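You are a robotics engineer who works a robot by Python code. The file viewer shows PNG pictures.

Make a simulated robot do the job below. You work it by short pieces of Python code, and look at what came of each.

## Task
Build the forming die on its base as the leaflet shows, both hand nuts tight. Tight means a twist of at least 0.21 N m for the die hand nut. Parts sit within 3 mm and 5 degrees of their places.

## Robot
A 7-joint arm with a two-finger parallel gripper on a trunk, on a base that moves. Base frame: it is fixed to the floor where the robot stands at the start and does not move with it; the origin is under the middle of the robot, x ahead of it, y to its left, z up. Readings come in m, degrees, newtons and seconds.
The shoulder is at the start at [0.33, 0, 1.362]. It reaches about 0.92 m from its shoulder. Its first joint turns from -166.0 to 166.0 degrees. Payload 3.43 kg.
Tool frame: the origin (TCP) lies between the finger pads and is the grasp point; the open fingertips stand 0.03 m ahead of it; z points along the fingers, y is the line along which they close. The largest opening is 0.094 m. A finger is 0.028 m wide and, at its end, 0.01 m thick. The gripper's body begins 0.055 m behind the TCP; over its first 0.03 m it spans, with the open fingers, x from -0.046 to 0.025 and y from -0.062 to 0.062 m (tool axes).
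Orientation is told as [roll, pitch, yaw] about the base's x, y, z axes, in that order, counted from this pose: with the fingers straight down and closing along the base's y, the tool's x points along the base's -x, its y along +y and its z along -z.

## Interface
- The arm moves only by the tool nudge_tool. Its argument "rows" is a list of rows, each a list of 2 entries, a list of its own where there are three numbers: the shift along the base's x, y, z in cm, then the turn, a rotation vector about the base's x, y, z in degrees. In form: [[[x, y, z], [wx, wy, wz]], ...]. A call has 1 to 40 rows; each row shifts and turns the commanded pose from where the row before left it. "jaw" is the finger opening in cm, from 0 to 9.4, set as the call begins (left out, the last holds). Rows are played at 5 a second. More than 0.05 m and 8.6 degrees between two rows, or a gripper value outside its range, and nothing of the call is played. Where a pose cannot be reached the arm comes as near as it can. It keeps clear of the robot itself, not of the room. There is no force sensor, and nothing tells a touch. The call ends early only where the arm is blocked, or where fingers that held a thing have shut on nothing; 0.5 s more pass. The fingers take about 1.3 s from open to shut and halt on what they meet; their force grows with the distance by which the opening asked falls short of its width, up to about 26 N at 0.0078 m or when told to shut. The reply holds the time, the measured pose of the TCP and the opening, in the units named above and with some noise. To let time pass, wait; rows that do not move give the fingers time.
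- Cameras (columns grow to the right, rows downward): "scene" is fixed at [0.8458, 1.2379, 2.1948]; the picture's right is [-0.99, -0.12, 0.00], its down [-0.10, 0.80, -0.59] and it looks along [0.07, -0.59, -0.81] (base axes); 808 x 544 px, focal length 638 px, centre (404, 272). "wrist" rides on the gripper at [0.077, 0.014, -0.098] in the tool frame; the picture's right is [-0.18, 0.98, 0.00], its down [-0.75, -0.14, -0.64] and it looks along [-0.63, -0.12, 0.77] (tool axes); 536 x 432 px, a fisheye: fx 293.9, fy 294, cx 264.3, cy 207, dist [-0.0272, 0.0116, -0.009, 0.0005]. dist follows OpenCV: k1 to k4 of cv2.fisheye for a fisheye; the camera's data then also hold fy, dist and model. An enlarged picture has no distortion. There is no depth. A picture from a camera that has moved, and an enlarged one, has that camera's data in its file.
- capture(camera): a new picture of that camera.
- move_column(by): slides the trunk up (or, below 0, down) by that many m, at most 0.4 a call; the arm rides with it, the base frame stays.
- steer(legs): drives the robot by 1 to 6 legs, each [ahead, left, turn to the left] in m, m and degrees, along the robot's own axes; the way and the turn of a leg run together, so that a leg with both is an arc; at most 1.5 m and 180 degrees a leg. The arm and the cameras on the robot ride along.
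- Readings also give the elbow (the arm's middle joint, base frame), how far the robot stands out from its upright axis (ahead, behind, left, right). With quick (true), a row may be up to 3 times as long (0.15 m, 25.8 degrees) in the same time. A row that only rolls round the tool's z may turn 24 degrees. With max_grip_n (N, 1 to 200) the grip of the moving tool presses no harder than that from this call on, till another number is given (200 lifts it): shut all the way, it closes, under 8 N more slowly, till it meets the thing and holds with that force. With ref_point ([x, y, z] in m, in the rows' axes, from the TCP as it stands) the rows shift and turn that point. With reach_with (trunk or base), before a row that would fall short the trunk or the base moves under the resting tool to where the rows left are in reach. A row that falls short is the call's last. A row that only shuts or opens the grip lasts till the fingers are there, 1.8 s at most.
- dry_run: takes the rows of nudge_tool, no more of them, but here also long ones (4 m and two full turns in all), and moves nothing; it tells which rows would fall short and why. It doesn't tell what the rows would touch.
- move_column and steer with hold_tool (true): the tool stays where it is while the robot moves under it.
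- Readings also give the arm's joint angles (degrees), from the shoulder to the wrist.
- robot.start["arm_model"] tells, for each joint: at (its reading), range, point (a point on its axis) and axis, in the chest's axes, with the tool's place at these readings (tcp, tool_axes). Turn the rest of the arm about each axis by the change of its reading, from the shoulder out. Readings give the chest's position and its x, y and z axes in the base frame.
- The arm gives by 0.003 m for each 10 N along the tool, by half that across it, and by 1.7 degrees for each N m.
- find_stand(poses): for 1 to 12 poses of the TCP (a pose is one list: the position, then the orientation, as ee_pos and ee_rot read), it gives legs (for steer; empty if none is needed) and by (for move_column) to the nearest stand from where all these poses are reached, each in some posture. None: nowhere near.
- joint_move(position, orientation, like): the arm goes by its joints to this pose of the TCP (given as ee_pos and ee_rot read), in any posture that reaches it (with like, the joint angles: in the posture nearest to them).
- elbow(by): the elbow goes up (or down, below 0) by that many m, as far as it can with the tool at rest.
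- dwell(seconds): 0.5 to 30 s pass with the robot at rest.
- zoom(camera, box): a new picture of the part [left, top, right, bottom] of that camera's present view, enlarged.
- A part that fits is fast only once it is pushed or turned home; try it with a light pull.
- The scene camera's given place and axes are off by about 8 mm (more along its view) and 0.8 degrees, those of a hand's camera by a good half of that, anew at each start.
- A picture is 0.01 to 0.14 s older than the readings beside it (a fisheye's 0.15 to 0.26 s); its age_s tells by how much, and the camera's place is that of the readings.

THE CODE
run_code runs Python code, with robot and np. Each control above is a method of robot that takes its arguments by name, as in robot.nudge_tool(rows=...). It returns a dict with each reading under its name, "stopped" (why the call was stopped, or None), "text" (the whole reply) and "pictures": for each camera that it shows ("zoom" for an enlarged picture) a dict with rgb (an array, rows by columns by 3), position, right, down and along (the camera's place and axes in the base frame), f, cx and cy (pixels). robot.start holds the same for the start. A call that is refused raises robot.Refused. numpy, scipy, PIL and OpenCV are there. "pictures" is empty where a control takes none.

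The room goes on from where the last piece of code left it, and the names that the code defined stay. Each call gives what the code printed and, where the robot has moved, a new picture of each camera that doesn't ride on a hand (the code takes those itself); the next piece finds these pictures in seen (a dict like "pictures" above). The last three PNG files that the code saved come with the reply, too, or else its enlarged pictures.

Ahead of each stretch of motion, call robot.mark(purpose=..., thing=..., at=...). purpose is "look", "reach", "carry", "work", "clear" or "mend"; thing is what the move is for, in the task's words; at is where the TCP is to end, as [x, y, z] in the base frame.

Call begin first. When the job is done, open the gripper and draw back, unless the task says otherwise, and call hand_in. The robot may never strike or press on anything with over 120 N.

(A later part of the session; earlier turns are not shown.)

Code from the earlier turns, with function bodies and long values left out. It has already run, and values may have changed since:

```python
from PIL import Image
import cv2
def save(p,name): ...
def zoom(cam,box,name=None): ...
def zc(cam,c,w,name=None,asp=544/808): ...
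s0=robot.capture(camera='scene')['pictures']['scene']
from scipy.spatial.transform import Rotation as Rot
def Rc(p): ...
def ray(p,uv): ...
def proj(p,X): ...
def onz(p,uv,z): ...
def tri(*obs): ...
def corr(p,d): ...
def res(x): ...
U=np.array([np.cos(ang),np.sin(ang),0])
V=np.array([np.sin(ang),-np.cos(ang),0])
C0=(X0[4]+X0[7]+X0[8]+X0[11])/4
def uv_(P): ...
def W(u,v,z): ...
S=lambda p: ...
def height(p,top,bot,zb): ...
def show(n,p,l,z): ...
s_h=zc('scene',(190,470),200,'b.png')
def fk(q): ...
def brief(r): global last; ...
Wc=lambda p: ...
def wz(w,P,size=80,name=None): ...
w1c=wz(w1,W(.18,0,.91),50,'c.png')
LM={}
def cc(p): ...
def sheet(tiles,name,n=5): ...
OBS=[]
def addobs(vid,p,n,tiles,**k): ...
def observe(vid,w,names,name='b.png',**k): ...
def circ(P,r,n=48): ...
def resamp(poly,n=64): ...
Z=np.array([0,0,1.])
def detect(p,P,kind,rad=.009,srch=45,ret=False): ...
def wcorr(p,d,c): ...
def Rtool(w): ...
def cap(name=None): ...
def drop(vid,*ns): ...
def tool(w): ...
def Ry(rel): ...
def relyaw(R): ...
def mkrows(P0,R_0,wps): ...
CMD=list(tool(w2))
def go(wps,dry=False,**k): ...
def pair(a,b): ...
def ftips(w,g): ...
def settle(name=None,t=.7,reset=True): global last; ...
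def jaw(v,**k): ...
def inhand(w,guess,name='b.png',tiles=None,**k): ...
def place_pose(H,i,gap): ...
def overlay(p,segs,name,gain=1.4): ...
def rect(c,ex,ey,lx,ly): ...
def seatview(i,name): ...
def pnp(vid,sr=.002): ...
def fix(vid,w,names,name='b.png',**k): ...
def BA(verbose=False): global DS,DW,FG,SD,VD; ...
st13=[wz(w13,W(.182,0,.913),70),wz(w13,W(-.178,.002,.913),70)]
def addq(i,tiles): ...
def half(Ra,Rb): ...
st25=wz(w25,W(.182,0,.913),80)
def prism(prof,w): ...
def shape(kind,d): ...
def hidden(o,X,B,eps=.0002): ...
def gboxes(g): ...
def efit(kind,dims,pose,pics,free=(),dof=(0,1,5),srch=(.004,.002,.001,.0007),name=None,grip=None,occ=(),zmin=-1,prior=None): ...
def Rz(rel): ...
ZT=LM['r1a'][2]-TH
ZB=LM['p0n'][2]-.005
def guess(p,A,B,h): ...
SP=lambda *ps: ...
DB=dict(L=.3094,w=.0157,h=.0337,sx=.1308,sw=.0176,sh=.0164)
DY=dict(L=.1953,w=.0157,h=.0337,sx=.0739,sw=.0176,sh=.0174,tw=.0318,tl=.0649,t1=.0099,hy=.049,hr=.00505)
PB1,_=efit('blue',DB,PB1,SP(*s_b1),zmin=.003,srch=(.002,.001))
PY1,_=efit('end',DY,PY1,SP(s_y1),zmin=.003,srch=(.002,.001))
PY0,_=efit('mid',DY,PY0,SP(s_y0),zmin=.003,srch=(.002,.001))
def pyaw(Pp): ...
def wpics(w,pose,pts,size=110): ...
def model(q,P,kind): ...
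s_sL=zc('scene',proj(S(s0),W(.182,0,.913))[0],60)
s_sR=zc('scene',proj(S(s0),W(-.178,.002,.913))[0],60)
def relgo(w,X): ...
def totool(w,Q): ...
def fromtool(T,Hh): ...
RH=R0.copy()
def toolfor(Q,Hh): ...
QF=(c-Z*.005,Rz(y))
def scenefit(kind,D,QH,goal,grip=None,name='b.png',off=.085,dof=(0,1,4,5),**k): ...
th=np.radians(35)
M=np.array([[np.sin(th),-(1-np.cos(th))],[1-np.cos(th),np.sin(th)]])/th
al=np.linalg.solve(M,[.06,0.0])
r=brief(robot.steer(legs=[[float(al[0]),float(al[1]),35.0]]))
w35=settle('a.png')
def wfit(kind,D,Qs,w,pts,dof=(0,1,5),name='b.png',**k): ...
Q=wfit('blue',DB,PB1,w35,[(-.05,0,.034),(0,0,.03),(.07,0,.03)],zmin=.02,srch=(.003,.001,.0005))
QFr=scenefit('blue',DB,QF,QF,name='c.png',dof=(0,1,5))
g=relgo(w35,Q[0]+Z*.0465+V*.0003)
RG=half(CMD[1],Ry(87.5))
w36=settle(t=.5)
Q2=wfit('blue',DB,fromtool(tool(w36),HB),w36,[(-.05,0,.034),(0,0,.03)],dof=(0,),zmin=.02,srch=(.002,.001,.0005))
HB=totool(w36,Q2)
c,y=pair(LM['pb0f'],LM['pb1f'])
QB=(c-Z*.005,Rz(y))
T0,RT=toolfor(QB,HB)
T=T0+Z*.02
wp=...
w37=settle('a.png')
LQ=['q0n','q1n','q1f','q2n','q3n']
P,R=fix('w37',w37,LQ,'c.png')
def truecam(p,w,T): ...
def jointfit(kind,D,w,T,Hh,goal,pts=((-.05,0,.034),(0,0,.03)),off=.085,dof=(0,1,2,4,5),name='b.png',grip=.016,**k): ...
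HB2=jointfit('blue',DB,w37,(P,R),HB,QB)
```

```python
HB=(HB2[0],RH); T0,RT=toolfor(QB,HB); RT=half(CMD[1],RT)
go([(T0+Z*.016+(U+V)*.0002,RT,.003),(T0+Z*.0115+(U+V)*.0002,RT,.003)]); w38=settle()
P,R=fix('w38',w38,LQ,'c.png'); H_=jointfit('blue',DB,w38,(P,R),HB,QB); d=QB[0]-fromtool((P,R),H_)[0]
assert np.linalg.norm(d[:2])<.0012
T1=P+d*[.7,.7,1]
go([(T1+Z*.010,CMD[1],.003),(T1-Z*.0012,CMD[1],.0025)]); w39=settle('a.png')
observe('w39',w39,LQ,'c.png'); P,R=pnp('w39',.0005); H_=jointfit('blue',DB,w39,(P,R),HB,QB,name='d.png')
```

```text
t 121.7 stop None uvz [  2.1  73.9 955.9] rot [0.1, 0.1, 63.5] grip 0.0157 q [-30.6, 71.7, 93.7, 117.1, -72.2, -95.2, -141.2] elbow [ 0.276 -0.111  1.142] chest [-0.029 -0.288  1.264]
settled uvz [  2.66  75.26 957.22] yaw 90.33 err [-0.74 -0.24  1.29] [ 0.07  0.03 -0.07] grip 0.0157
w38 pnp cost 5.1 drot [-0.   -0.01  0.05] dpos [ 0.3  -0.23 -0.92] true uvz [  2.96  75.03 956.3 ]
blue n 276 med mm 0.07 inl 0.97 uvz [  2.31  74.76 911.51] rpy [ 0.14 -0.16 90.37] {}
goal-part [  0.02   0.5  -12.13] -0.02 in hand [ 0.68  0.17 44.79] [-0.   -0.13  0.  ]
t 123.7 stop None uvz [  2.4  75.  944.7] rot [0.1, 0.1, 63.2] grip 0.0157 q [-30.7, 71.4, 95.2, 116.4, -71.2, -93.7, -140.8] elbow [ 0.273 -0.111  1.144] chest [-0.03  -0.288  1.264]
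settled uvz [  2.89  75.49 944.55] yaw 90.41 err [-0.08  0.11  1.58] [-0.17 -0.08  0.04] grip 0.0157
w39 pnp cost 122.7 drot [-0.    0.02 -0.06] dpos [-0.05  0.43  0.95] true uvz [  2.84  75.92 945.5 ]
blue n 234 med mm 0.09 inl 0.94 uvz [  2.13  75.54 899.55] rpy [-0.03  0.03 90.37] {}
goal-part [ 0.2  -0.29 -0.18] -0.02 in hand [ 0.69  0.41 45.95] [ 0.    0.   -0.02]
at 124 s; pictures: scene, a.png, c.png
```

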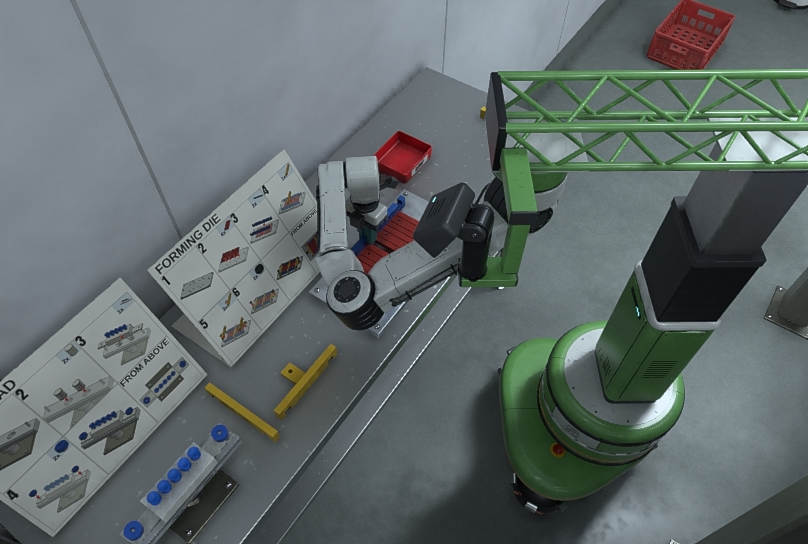

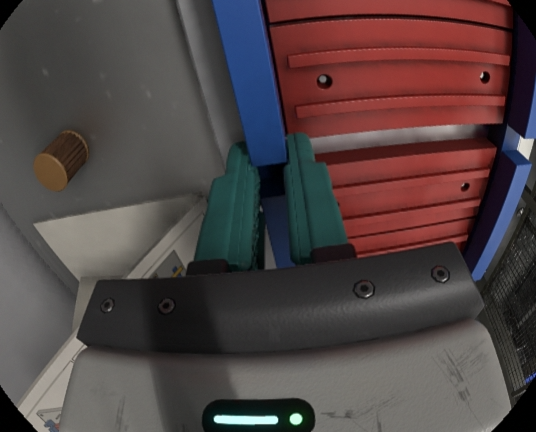

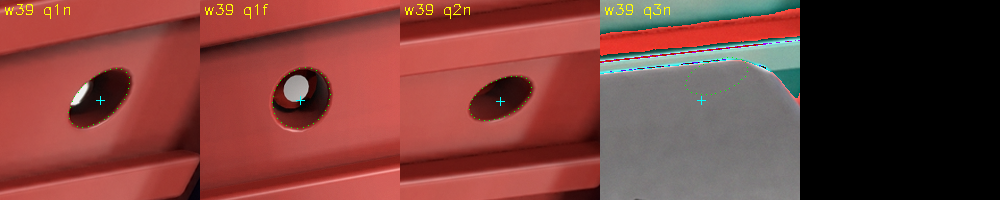

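```python
drop('w39','q3n')
robot.mark(purpose='clear',thing='second blue rail',at=(CMD[0]+Z*.055).tolist()); jaw(3.0)
P,R=CMD; g=PY0[0]+PY0[1][:,0]*.02+Z*.0495; y=pyaw(PY0)
wp=[(P+Z*.022,R,.011),(P+Z*.045,R,.024),(P+Z*.065+U*.04-V*.02,Ry(82),.03),(g+Z*.075-U*.04,Ry(y),.04),(g+Z*.04,Ry(y),.02)]
go(wp,dry=True); robot.mark(purpose='reach',thing='plain yellow cross bar',at=g.tolist()); go(wp); w40=settle('a.png')
Q=wfit('mid',DY,PY0,w40,[(-.04,0,.034),(0.02,0,.03),(.085,0,.03)],zmin=.02,srch=(.003,.001,.0005))
QBr=scenefit('blue',DB,QB,QB,name='c.png',dof=(0,1,5))
```

```text
t 125.1 stop None uvz [  4.3  75.  944.5] rot [0.1, 0.1, 63.2] grip 0.0298 q [-30.8, 71.3, 95.3, 116.3, -71.1, -93.6, -140.7] elbow [ 0.273 -0.111  1.144] chest [-0.03  -0.288  1.264]
21 every row is in reach
t 129.8 stop None uvz [526.3  44.3 967.5] rot [-0.5, 0.4, -27.1] grip 0.0298 q [-49.5, 80.5, 86.2, 43.4, -80.7, -86.3, 41.6] elbow [ 0.335 -0.221  1.204] chest [-0.029 -0.288  1.263]
settled uvz [527.43  46.01 967.53] yaw -0.13 err [ 0.97  1.08 -1.21] [ 0.48 -0.31 -0.45] grip 0.0298
mid n 87 med mm 0.10 inl 1.00 uvz [528.15  21.59 879.24] rpy [0.   0.   0.33] {}
part - tool [  0.72 -24.42 -88.29]
blue n 510 med mm 0.07 inl 0.98 uvz [  1.85  75.62 899.37] rpy [ 0.    0.   90.36] {}
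start [  2.32  75.25 899.37] 90.35 goal [  2.32  75.25 899.37] 90.35
at 130 s; pictures: scene, a.png, b.png, c.png
```

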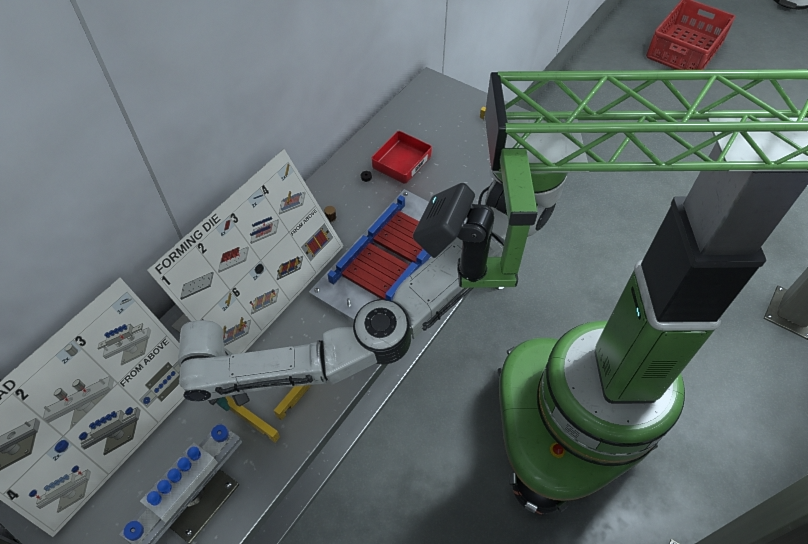

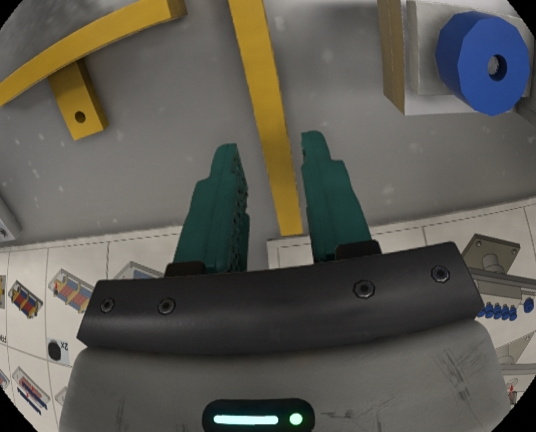

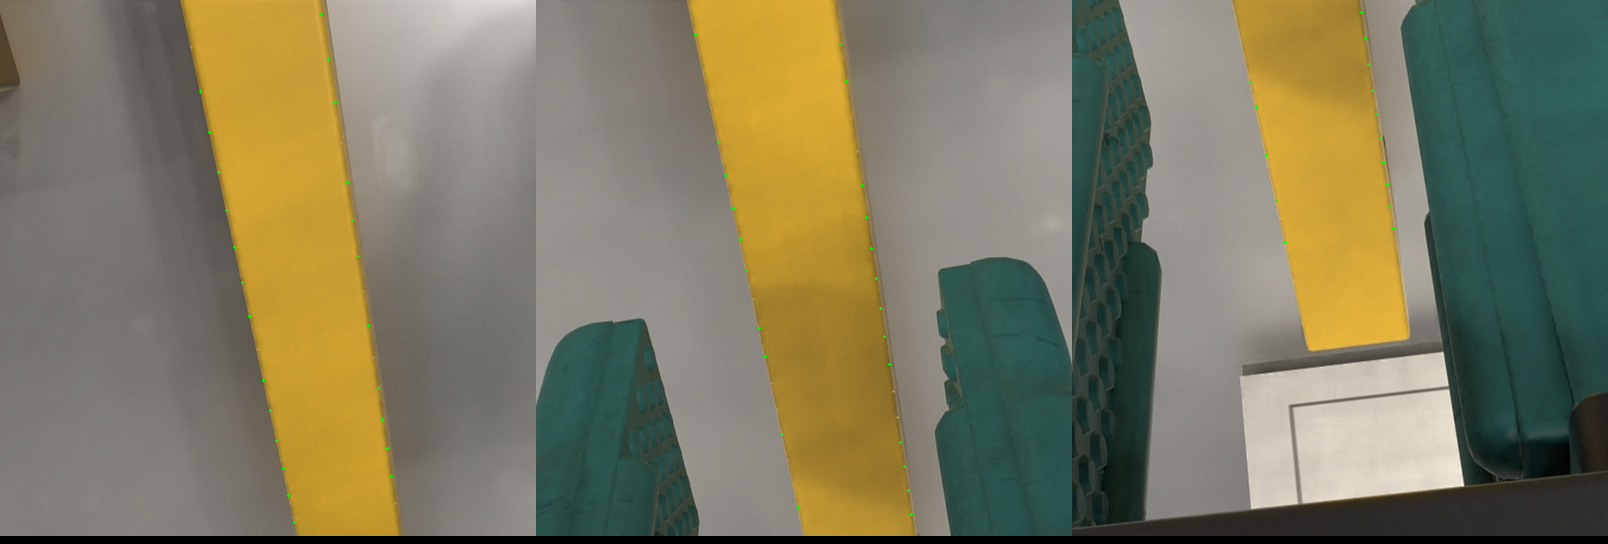

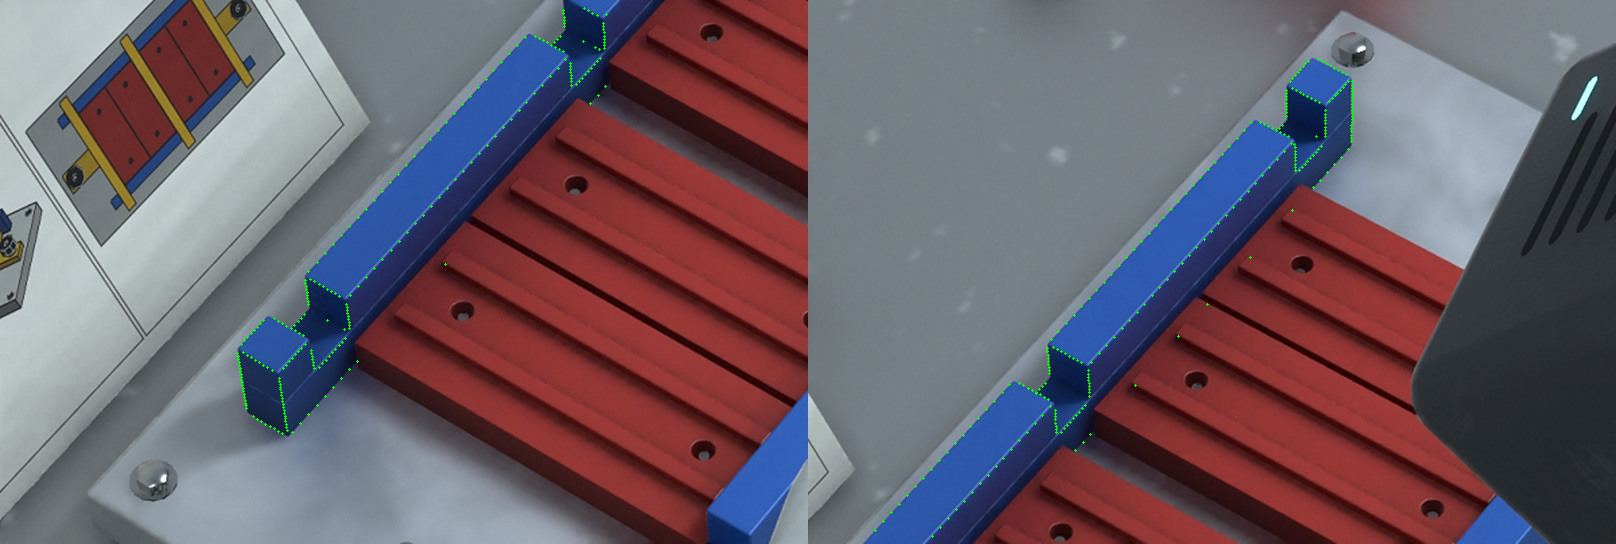

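```python
X,e=tri((Wc(w40),(497,66)),(S(s_h),(522,120))); print(uv_(X),e); zt=X[2]
print([uv_(onz(Wc(w40),q,zt))[:2] for q in [(459,65),(490,115)]])
X,e=tri((Wc(w40),(405,113)),(S(s_h),(524,80))); print(uv_(X),e)
def gboxes(g): return np.array([[[-.0155,a,-.06],[.0155,b,.031]] for a,b in((g/2-.001,g/2+.012),(-g/2-.012,-g/2+.001))]+[[[-.018,a,-.06],[.018,b,.012]] for a,b in((g/2-.0025,g/2+.018),(-g/2-.018,-g/2+.0025))]+[[[-.03,-.065,-.12],[.026,.065,-.053]]])
Q=wfit('mid',DY,PY0,w40,[(-.04,0,.034),(0.02,0,.03),(.085,0,.03)],zmin=.02,srch=(.003,.001,.0005),name='d.png')
```

```text
[ 0.6014 -0.0127  0.9947] [0.0005197519983133901, 0.0005197519983134925]
[array([ 0.5869, -0.0116]), array([0.6011, 0.0037])]
[0.5818 0.0134 0.9681] [0.0004328557624880238, 0.00043285576248802725]
mid n 114 med mm 0.09 inl 1.00 uvz [528.18  26.04 879.24] rpy [0.  0.  0.3] {}
part - tool [  0.74 -19.98 -88.29]
at 130 s; pictures: d.png
```

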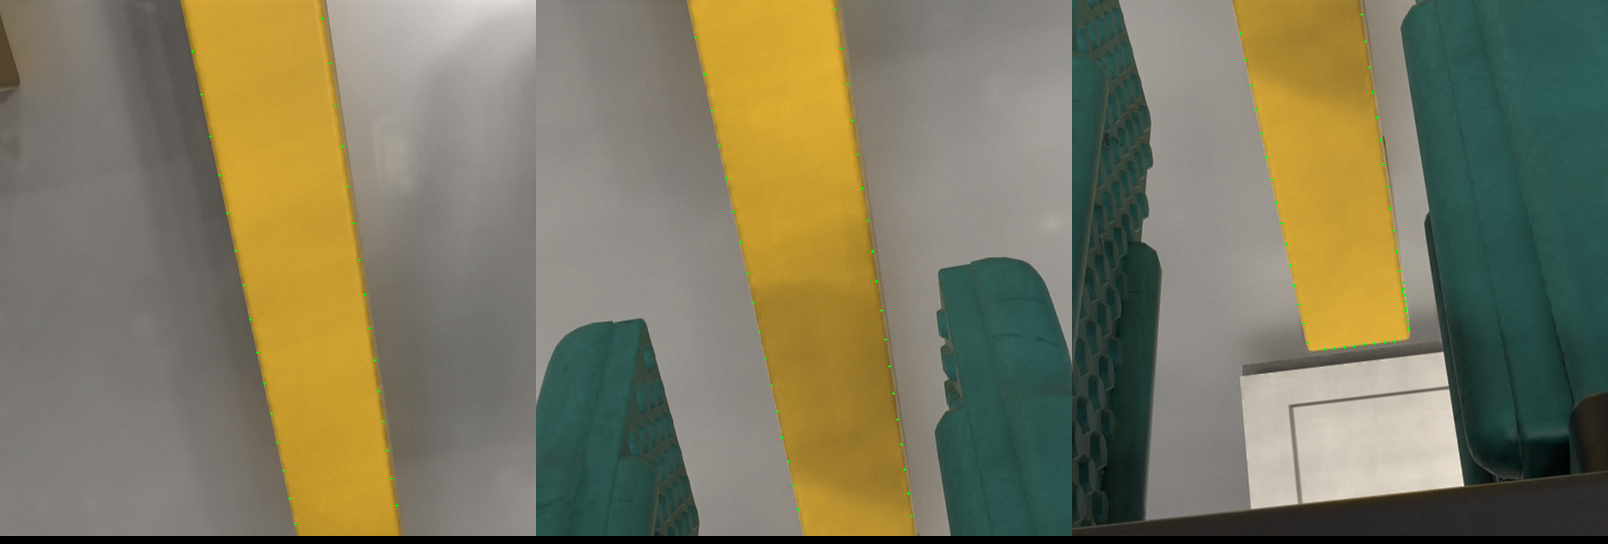

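```python
g=relgo(w40,Q[0]+Q[1][:,0]*.02+Z*.0495); CMD[1]=tool(w40)[1]; RG=half(half(CMD[1],Ry(.3)),Ry(.3))
go([(g+Z*.02,RG,.015),(g,RG,.01)]); jaw(0); w41=settle(t=.5); assert abs(last['grip_width']-.016)<.001
HY=(np.array([.02,0,.0495]),RH); print(tool(w41)[0][2]-ZT)
def crossgoal(x,du=0):
    a=QFr[0]+QFr[1][:,0]*x; b=QBr[0]+QBr[1][:,0]*x; c,y=pair(a,b); return c+U*du,Rz(y)
QM=crossgoal(0,.0003); T0,RT=toolfor(QM,HY)
robot.mark(purpose='carry',thing='plain yellow cross bar',at=T0.tolist())
P,R=CMD; T=T0+Z*.024
wp=[(P+Z*.015,R,.008),(P+Z*.055-U*.012,R,.021),(P+Z*.085-U*.055,R,.027),(T+Z*.04+U*.035,RT,.042),(T+Z*.018,RT,.02),(T,RT,.009)]
go(wp,dry=True); go(wp); w42=settle('a.png')
LQ=['q0n','q0f','q1n','q2n','q3n','q3f']
P,R=fix('w42',w42,LQ,'c.png'); YP=((-.03,0,.034),(.085,0,.034))
H_=jointfit('mid',DY,w42,(P,R),HY,QM,pts=YP,off=.04)
```

```text
t 131.8 stop None uvz [527.3  45.1 929.9] rot [-0.1, 0.2, -26.6] grip 0.0298 q [-48.6, 77.2, 86.1, 40.8, -78.7, -83.0, 42.5] elbow [ 0.325 -0.213  1.184] chest [-0.029 -0.288  1.263]
t 132.7 stop None uvz [527.6  44.7 928.8] rot [-0.1, 0.2, -26.6] grip 0.0157 q [-48.7, 77.2, 86.1, 41.2, -78.6, -83.0, 42.3] elbow [ 0.32  -0.213  1.181] chest [-0.029 -0.288  1.263]
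settled uvz [526.71  44.46 928.17] yaw 0.45 err [-0.6  -0.5  -1.77] [-0.07 -0.04  0.25] grip 0.0156
0.0489303690020082
23 every row is in reach
t 138.2 stop None uvz [  1.2  21.5 970.5] rot [0.0, 0.0, -26.5] grip 0.0156 q [-35.3, 73.7, 95.4, 127.8, -73.7, -95.7, -57.3] elbow [ 0.292 -0.134  1.153] chest [-0.029 -0.288  1.263]
settled uvz [  1.38  20.52 972.01] yaw 0.37 err [-0.45 -0.88 -0.87] [-0.24  0.02  0.03] grip 0.0156
w42 pnp cost 21.5 drot [ 0.   -0.02  0.08] dpos [ 0.81  0.78 -0.12] true uvz [  2.2   21.3  971.89]
mid n 153 med mm 0.08 inl 0.93 uvz [  2.59   1.22 923.88] rpy [-0.01 -0.4   0.42] {}
goal-part [ -0.88   0.18 -24.5 ] -0.08 in hand [20.27  0.56 47.93] [-0.   -0.16  0.03]
at 139 s; pictures: scene, a.png, c.png
```

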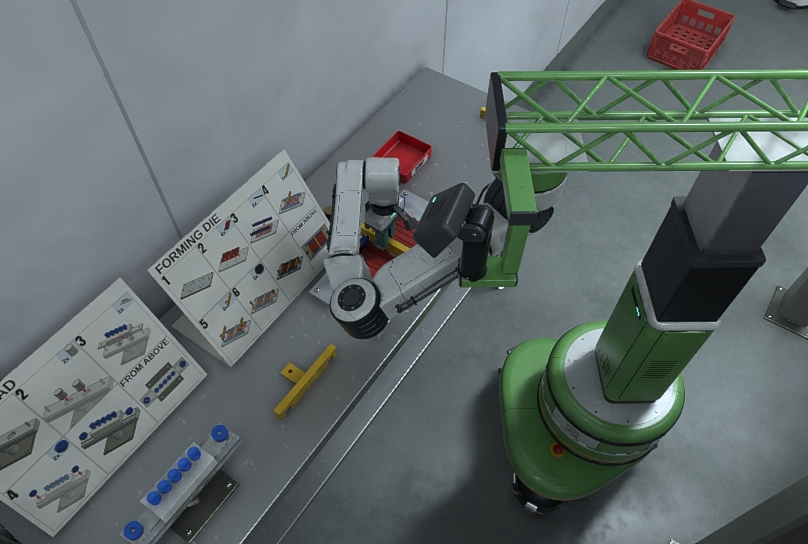

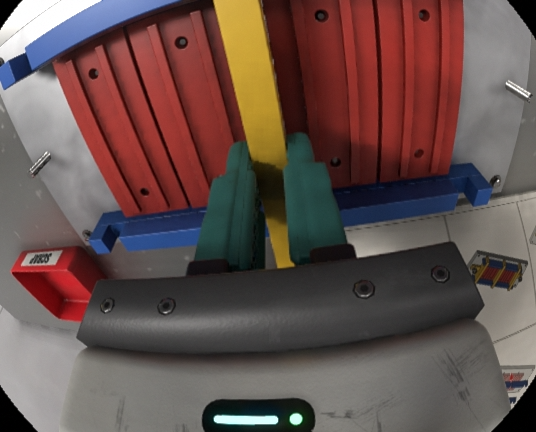

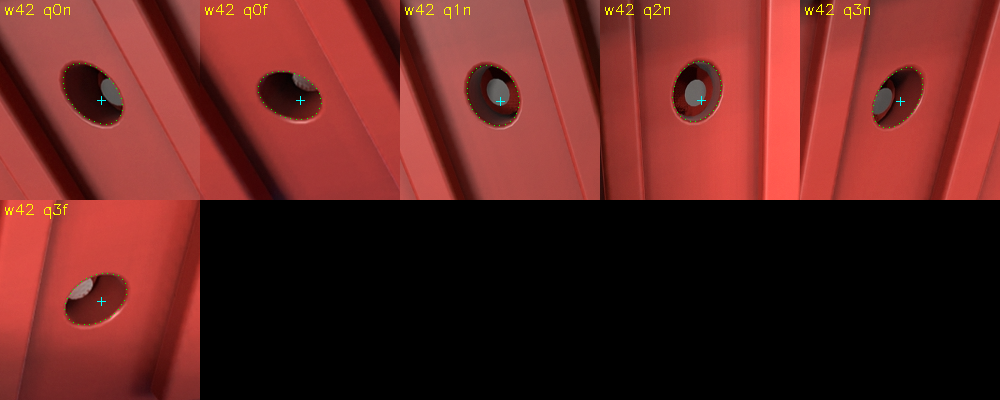

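```python
def resid(vid,w,T):
    for o in OBS:
        if o[0]==vid: print(o[2],((uv_(onz(truecam(o[1],w,T),o[3],LM[o[2]][2]))-uv_(LM[o[2]]))[:2]*1e3).round(2),end=' ')
    print()
observe('w42',w42,['q2f'],'d.png'); T_=pnp('w42',.0005); resid('w42',w42,T_)
im=np.array(Image.open('b.png')); save(im[:,:1616],'b1.png')
tiles=[]; LM['sL']=W(.1815,.0003,ZB+.028); LM['sR']=W(-.178,.0025,ZB+.028)
_ao=addobs
def addobs(vid,p,n,tiles,**k):
    uv,im=detect(p,LM[n],{'p':'pin','s':'stud'}.get(n[0],'hole'),**k)
    if im is not None: cv2.putText(im,vid+' '+n,(3,14),0,.5,(255,255,0),1); tiles.append(im)
    OBS[:]=[o for o in OBS if (o[0],o[2])!=(vid,n)]
    if uv is not None: OBS.append((vid,p,n,uv))
for vid,p,n in [('s',s_sL,'sL'),('s',s_sR,'sR'),('w13',st13[0],'sL'),('w13',st13[1],'sR'),('w25',st25,'sL'),('w1',w1c,'sL'),('w42',wz(w42,LM['sL'],70),'sL'),('w42',wz(w42,LM['sR'],70),'sR')]: addobs(vid,p,n,tiles,rad=.016,srch=20)
sheet(tiles,'c.png',4)
```

```text
w42 pnp cost 28.5 drot [-0.   -0.01  0.06] dpos [ 0.78  0.82 -0.04] true uvz [  2.16  21.34 971.97]
q0n [0.09 0.04] q0f [-0.1  -0.04] q1n [-0.12  0.08] q2n [ 0.11 -0.38] q3n [0.06 0.27] q3f [0.02 0.28] q2f [ 0.02 -0.36]
at 139 s; pictures: d.png, b1.png, c.png
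```

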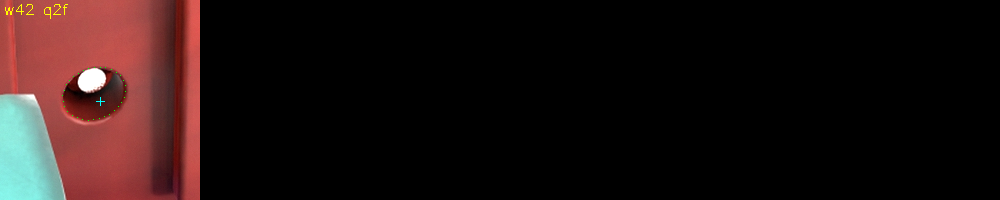

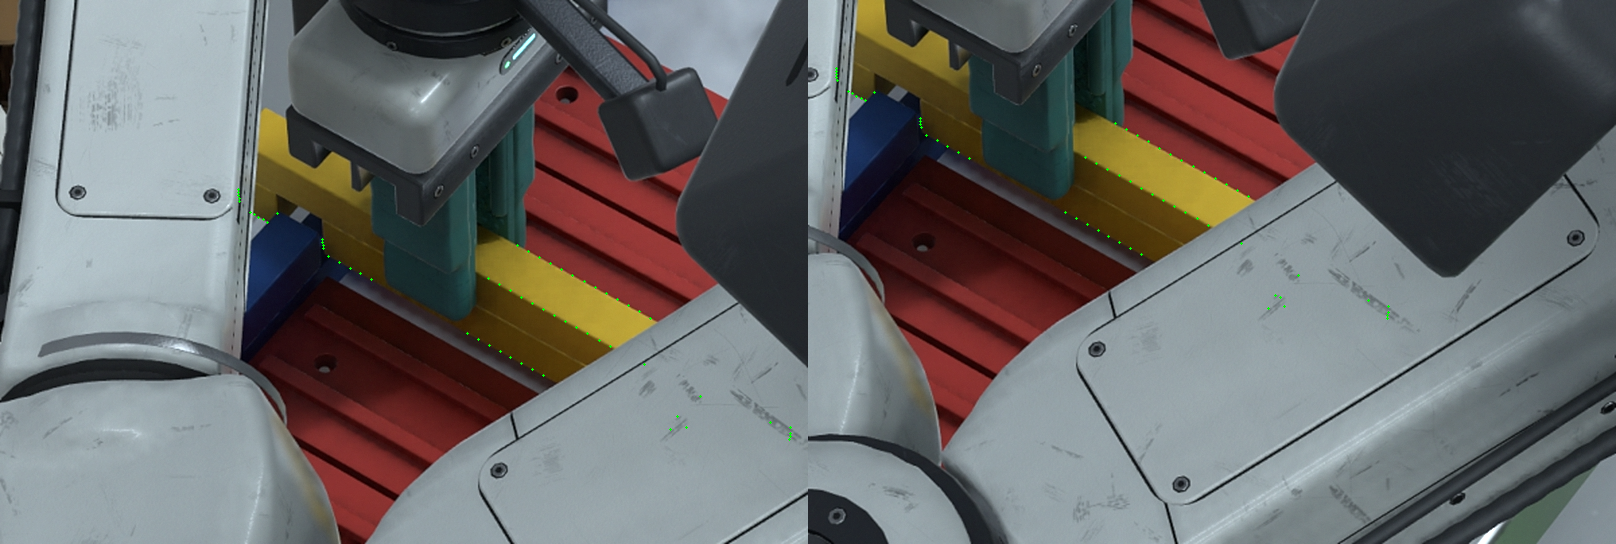

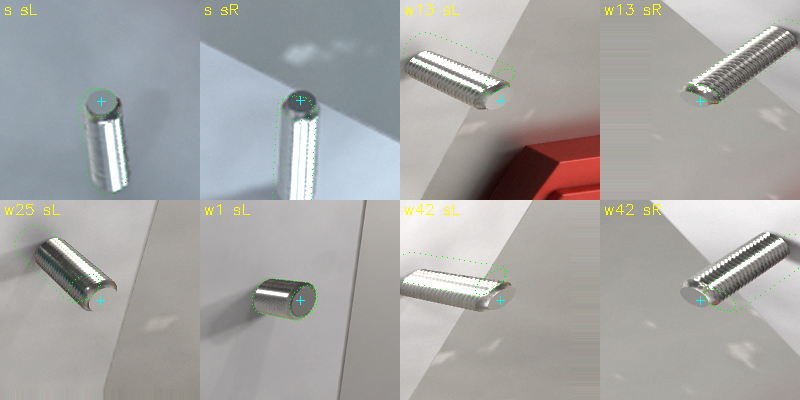

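```python
OBS[:]=[o for o in OBS if o[2] not in('sL','sR')]
drop('w42','q2n','q2f'); CMD[:]=pnp('w42',.0005); P,R=CMD
LM['q2n']=LM['q2n']-V*.00055; LM['q2f']=LM['q2f']-V*.00055
LQ=['q0n','q0f','q1n','q2n','q2f','q3n','q3f']; HY=(np.array([.0202,.00015,.0483]),RH)
RT=Rot.from_rotvec(U*np.radians(.2)).as_matrix()@R; T0=QM[0]-RT@HY[0]; print((uv_(T0)-uv_(P))*1e3)
go([(T0+Z*.0185,RT,.003)]); w43=settle('a.png'); P,R=fix('w43',w43,LQ,'d.png'); resid('w43',w43,(P,R))
print('by hand',((uv_(QM[0])-uv_(fromtool((P,R),HY)[0]))*1e3).round(2))
H_=jointfit('mid',DY,w43,(P,R),HY,QM,pts=YP,off=.04); Q4=scenefit('mid',DY,fromtool((P,R),HY),QM,None,'c.png',off=.04,dof=(0,1))
```

```text
w42 pnp cost 7.6 drot [ 0.   -0.03  0.09] dpos [ 0.85  0.7  -0.09] true uvz [  2.23  21.22 971.93]
[ -0.504    0.3519 -24.2345]
t 139.5 stop None uvz [  2.2  20.9 967.2] rot [0.0, -0.1, -26.5] grip 0.0156 q [-35.4, 73.3, 96.1, 127.6, -72.9, -95.3, -57.2] elbow [ 0.295 -0.134  1.153] chest [-0.029 -0.288  1.263]
settled uvz [  1.48  22.54 965.92] yaw 0.49 err [-0.25  0.96 -0.27] [-0.26 -0.05  0.03] grip 0.0156
w43 pnp cost 3.8 drot [-0.  0.  0.] dpos [ 0.22 -0.99  0.36] true uvz [  1.7   21.54 966.28]
q0n [0.05 0.03] q0f [-0.05 -0.06] q1n [-0.14 -0.01] q2n [0.08 0.03] q2f [ 0.07 -0.01] q3n [-0.04  0.06] q3f [ 0.   -0.06] 
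by hand [  0.07  -0.2  -18.49]
mid n 173 med mm 0.09 inl 0.92 uvz [  1.57   1.55 917.5 ] rpy [-0.05 -0.65  0.48] {}
goal-part [  0.14  -0.15 -18.12] -0.14 in hand [20.25  0.09 48.67] [ 0.   -0.34  0.01]
mid n 237 med mm 0.15 inl 0.87 uvz [  1.81   1.15 917.87] rpy [-0.05 -0.3   0.49] {}
start [  1.64   1.6  917.87] 0.49 goal [  1.71   1.4  899.38] 0.34
at 140 s; pictures: scene, a.png, d.png, c.png
```

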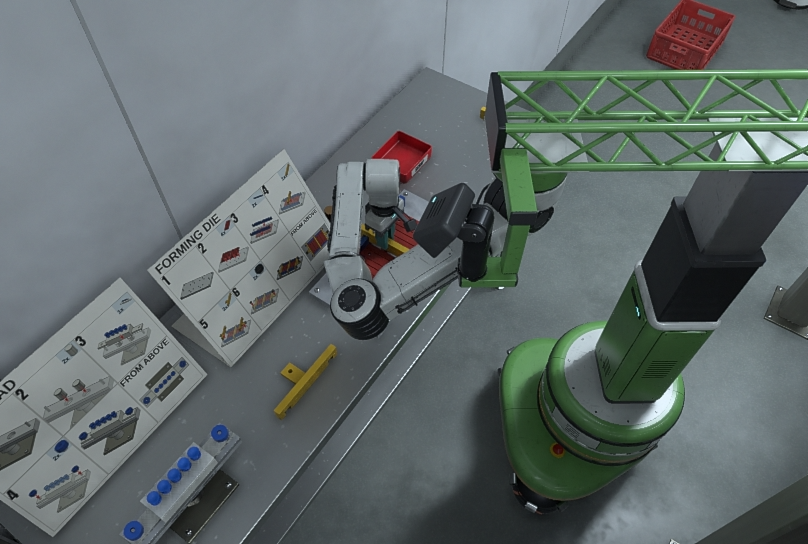

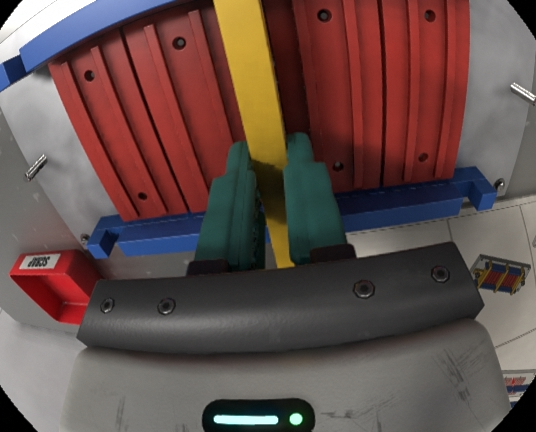

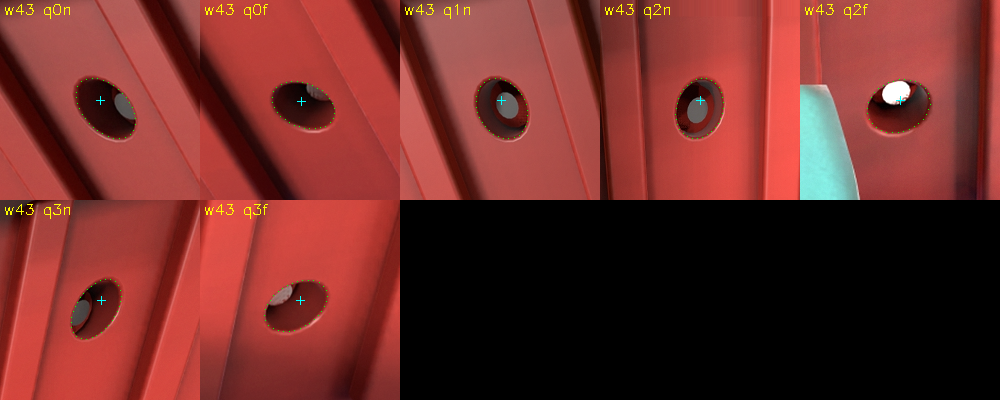

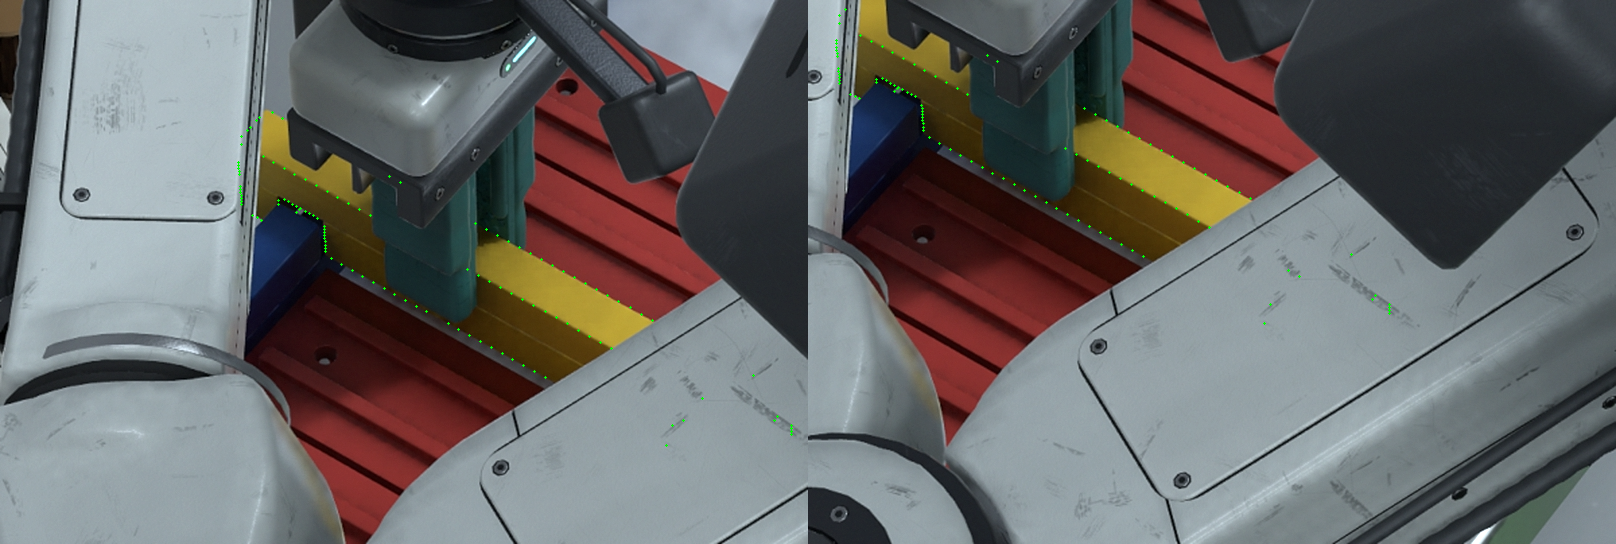

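```python
RT=Rot.from_rotvec(Z*np.radians(-.1)).as_matrix()@R
go([(P-Z*.0075,RT,.002)]); w44=settle(t=.5); zc_=CMD[0][2]; observe('w44',w44,LQ,'d.png'); P,R=pnp('w44',.0005)
d=QM[0]-fromtool((P,R),HY)[0]; print('by hand',(uv_(C0+d)*1e3).round(2))
assert P[2]-zc_<.001
go([(CMD[0]+Z*(d[2]-.001),RT,.0025)]); w45=settle('a.png'); observe('w45',w45,LQ,'d.png'); P,R=pnp('w45',.0005); resid('w45',w45,(P,R))
print('by hand',((uv_(QM[0])-uv_(fromtool((P,R),HY)[0]))*1e3).round(2)); Q4=scenefit('mid',DY,QM,QM,None,'c.png',off=.04,dof=(0,1))
```

```text
t 141.2 stop None uvz [  2.2  20.2 958.8] rot [-0.1, 0.0, -26.5] grip 0.0156 q [-35.6, 72.7, 97.0, 127.2, -72.0, -94.9, -56.8] elbow [ 0.293 -0.136  1.147] chest [-0.029 -0.288  1.263]
settled uvz [  0.83  21.07 958.61] yaw 0.49 err [-0.87 -0.47 -0.17] [0.08 0.02 0.1 ] grip 0.0156
w44 pnp cost 6.6 drot [-0.   -0.01  0.  ] dpos [0.7  0.24 0.23] true uvz [  1.53  21.31 958.83]
by hand [  0.23   0.1  -11.07]
t 143.1 stop None uvz [  1.   20.9 948.6] rot [0.1, 0.0, -26.6] grip 0.0156 q [-35.7, 71.9, 98.3, 126.5, -70.7, -94.3, -56.3] elbow [ 0.293 -0.139  1.14 ] chest [-0.03  -0.288  1.263]
settled uvz [  0.93  21.3  949.05] yaw 0.37 err [-0.77 -0.24  2.34] [ 0.27  0.06 -0.02] grip 0.0156
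w45 pnp cost 15.4 drot [-0.01 -0.04  0.08] dpos [ 0.46  0.35 -0.48] true uvz [  1.39  21.65 948.56]
q0n [ 0.17 -0.04] q0f [ 0.02 -0.2 ] q1n [-0.29 -0.  ] q2n [0.03 0.04] q2f [0.06 0.02] q3n [0.02 0.13] q3f [0.06 0.04] 
by hand [ 0.36 -0.08 -0.87]
mid n 160 med mm 0.09 inl 0.82 uvz [  1.01  -0.09 899.38] rpy [0.   0.   0.34] {}
start [  1.71   1.4  899.38] 0.34 goal [  1.71   1.4  899.38] 0.34
at 144 s; pictures: scene, a.png, d.png, c.png
```

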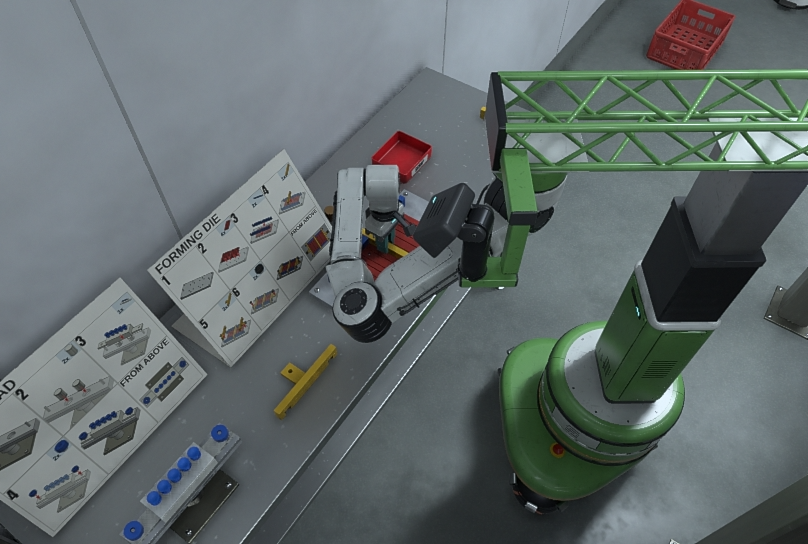

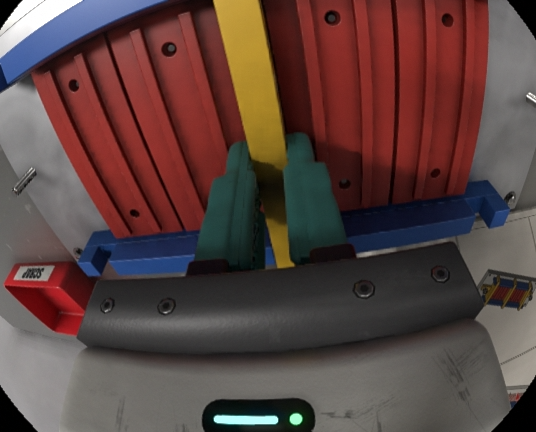

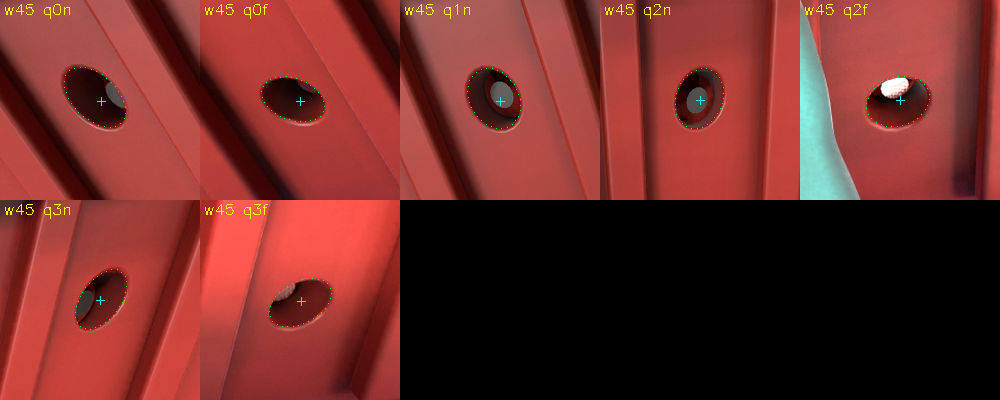

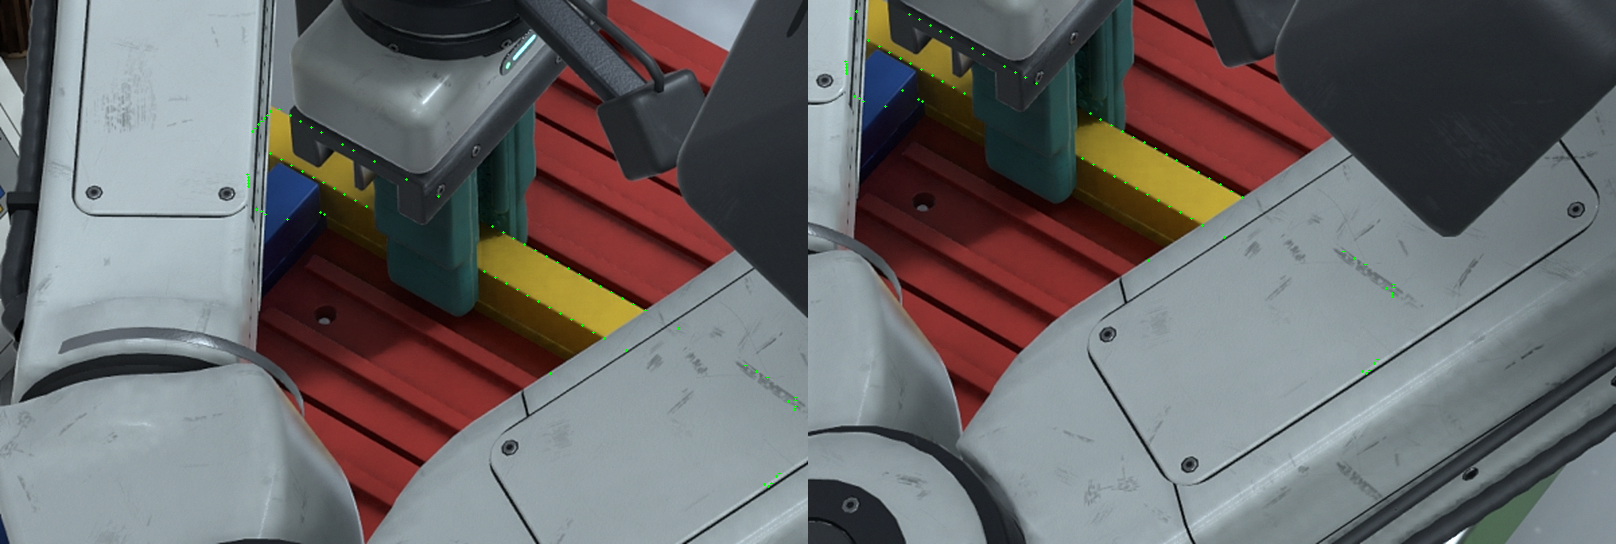

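```python
robot.mark(purpose='clear',thing='plain yellow cross bar',at=(CMD[0]+Z*.05).tolist()); jaw(3.0)
P,R=CMD; g=PY1[0]+Z*.0495; y=pyaw(PY1)+180
wp=[(P+Z*.022,R,.011),(P+Z*.04,R,.024),(P+Z*.058+U*.035-V*.005,Ry(8),.03),(g+Z*.065-U*.035,Ry(y),.04),(g+Z*.035,Ry(y),.018)]
go(wp,dry=True); robot.mark(purpose='reach',thing='first yellow end bar',at=g.tolist()); go(wp); w46=settle('a.png')
Q=wfit('end',DY,PY1,w46,[(0,.049,.01),(-.085,0,.03),(.04,0,.034)],zmin=.005,srch=(.003,.001,.0005))
def partocc(kind,D,Qs): return (Qs[0],Qs[1],shape(kind,D)[1])
REDB=(QM[0],QM[1],np.array([[[-.064,.0092,0],[.064,.121,.0135]],[[-.064,-.121,0],[.064,-.0092,.0135]]]))
OCC=[partocc('blue',DB,QFr),partocc('blue',DB,QBr),REDB]
QMr=scenefit('mid',DY,QM,QM,None,'c.png',off=.04,dof=(0,1,5),occ=OCC)
tiles=[]
for i in range(4): addq(i,tiles)
QBr=scenefit('blue',DB,QBr,QB,name=None,dof=(0,1,5),occ=[REDB,partocc('mid',DY,QMr)]); QFr2=scenefit('blue',DB,QFr,QF,name=None,dof=(0,1,5),occ=[partocc('mid',DY,QMr)])
```

```text
t 144.7 stop None uvz [  2.1  21.6 947.2] rot [0.0, 0.0, -26.6] grip 0.0259 q [-35.8, 71.8, 98.5, 126.3, -70.5, -94.2, -56.1] elbow [ 0.292 -0.141  1.14 ] chest [-0.029 -0.288  1.263]
19 every row is in reach
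t 149.0 stop None uvz [391.  -42.3 962.1] rot [0.4, 0.2, 63.4] grip 0.0307 q [-72.8, 73.7, 87.2, 91.8, -73.9, -93.6, -72.9] elbow [ 0.322 -0.363  1.159] chest [-0.029 -0.288  1.264]
settled uvz [389.8  -41.93 962.24] yaw 90.33 err [-0.83  0.95 -1.5 ] [ 0.38 -0.13  0.04] grip 0.0307
end n 183 med mm 0.08 inl 1.00 uvz [390.54 -42.85 879.24] rpy [  0.     0.   -89.73] {}
part - tool [  0.74  -0.92 -83.  ]
mid n 369 med mm 0.07 inl 0.99 uvz [  1.07   1.77 899.38] rpy [0.   0.   0.39] {}
start [  1.71   1.4  899.38] 0.34 goal [  1.71   1.4  899.38] 0.34
q0n [-0.23 -0.57  0.  ]
q0f [-0.43 -0.5   0.  ]
q1n [-0.43 -0.04  0.  ]
q1f [-0.46 -0.05 -0.  ]
q2n [ 0.54 -0.26  0.  ]
q2f [ 0.54 -0.57  0.  ]
q3n [ 0.46 -0.14 -0.  ]
q3f [ 0.43 -0.3   0.  ]
blue n 425 med mm 0.07 inl 0.99 uvz [  1.85  75.61 899.37] rpy [ 0.    0.   90.35] {}
start [  1.85  75.62 899.37] 90.36 goal [  2.32  75.25 899.37] 90.35
blue n 327 med mm 0.07 inl 0.97 uvz [  0.99 -72.48 899.39] rpy [ 0.    0.   90.36] {}
start [  0.97 -72.81 899.39] 90.26 goal [  1.38 -72.59 899.39] 90.36
at 150 s; pictures: scene, a.png, b.png, c.png
```

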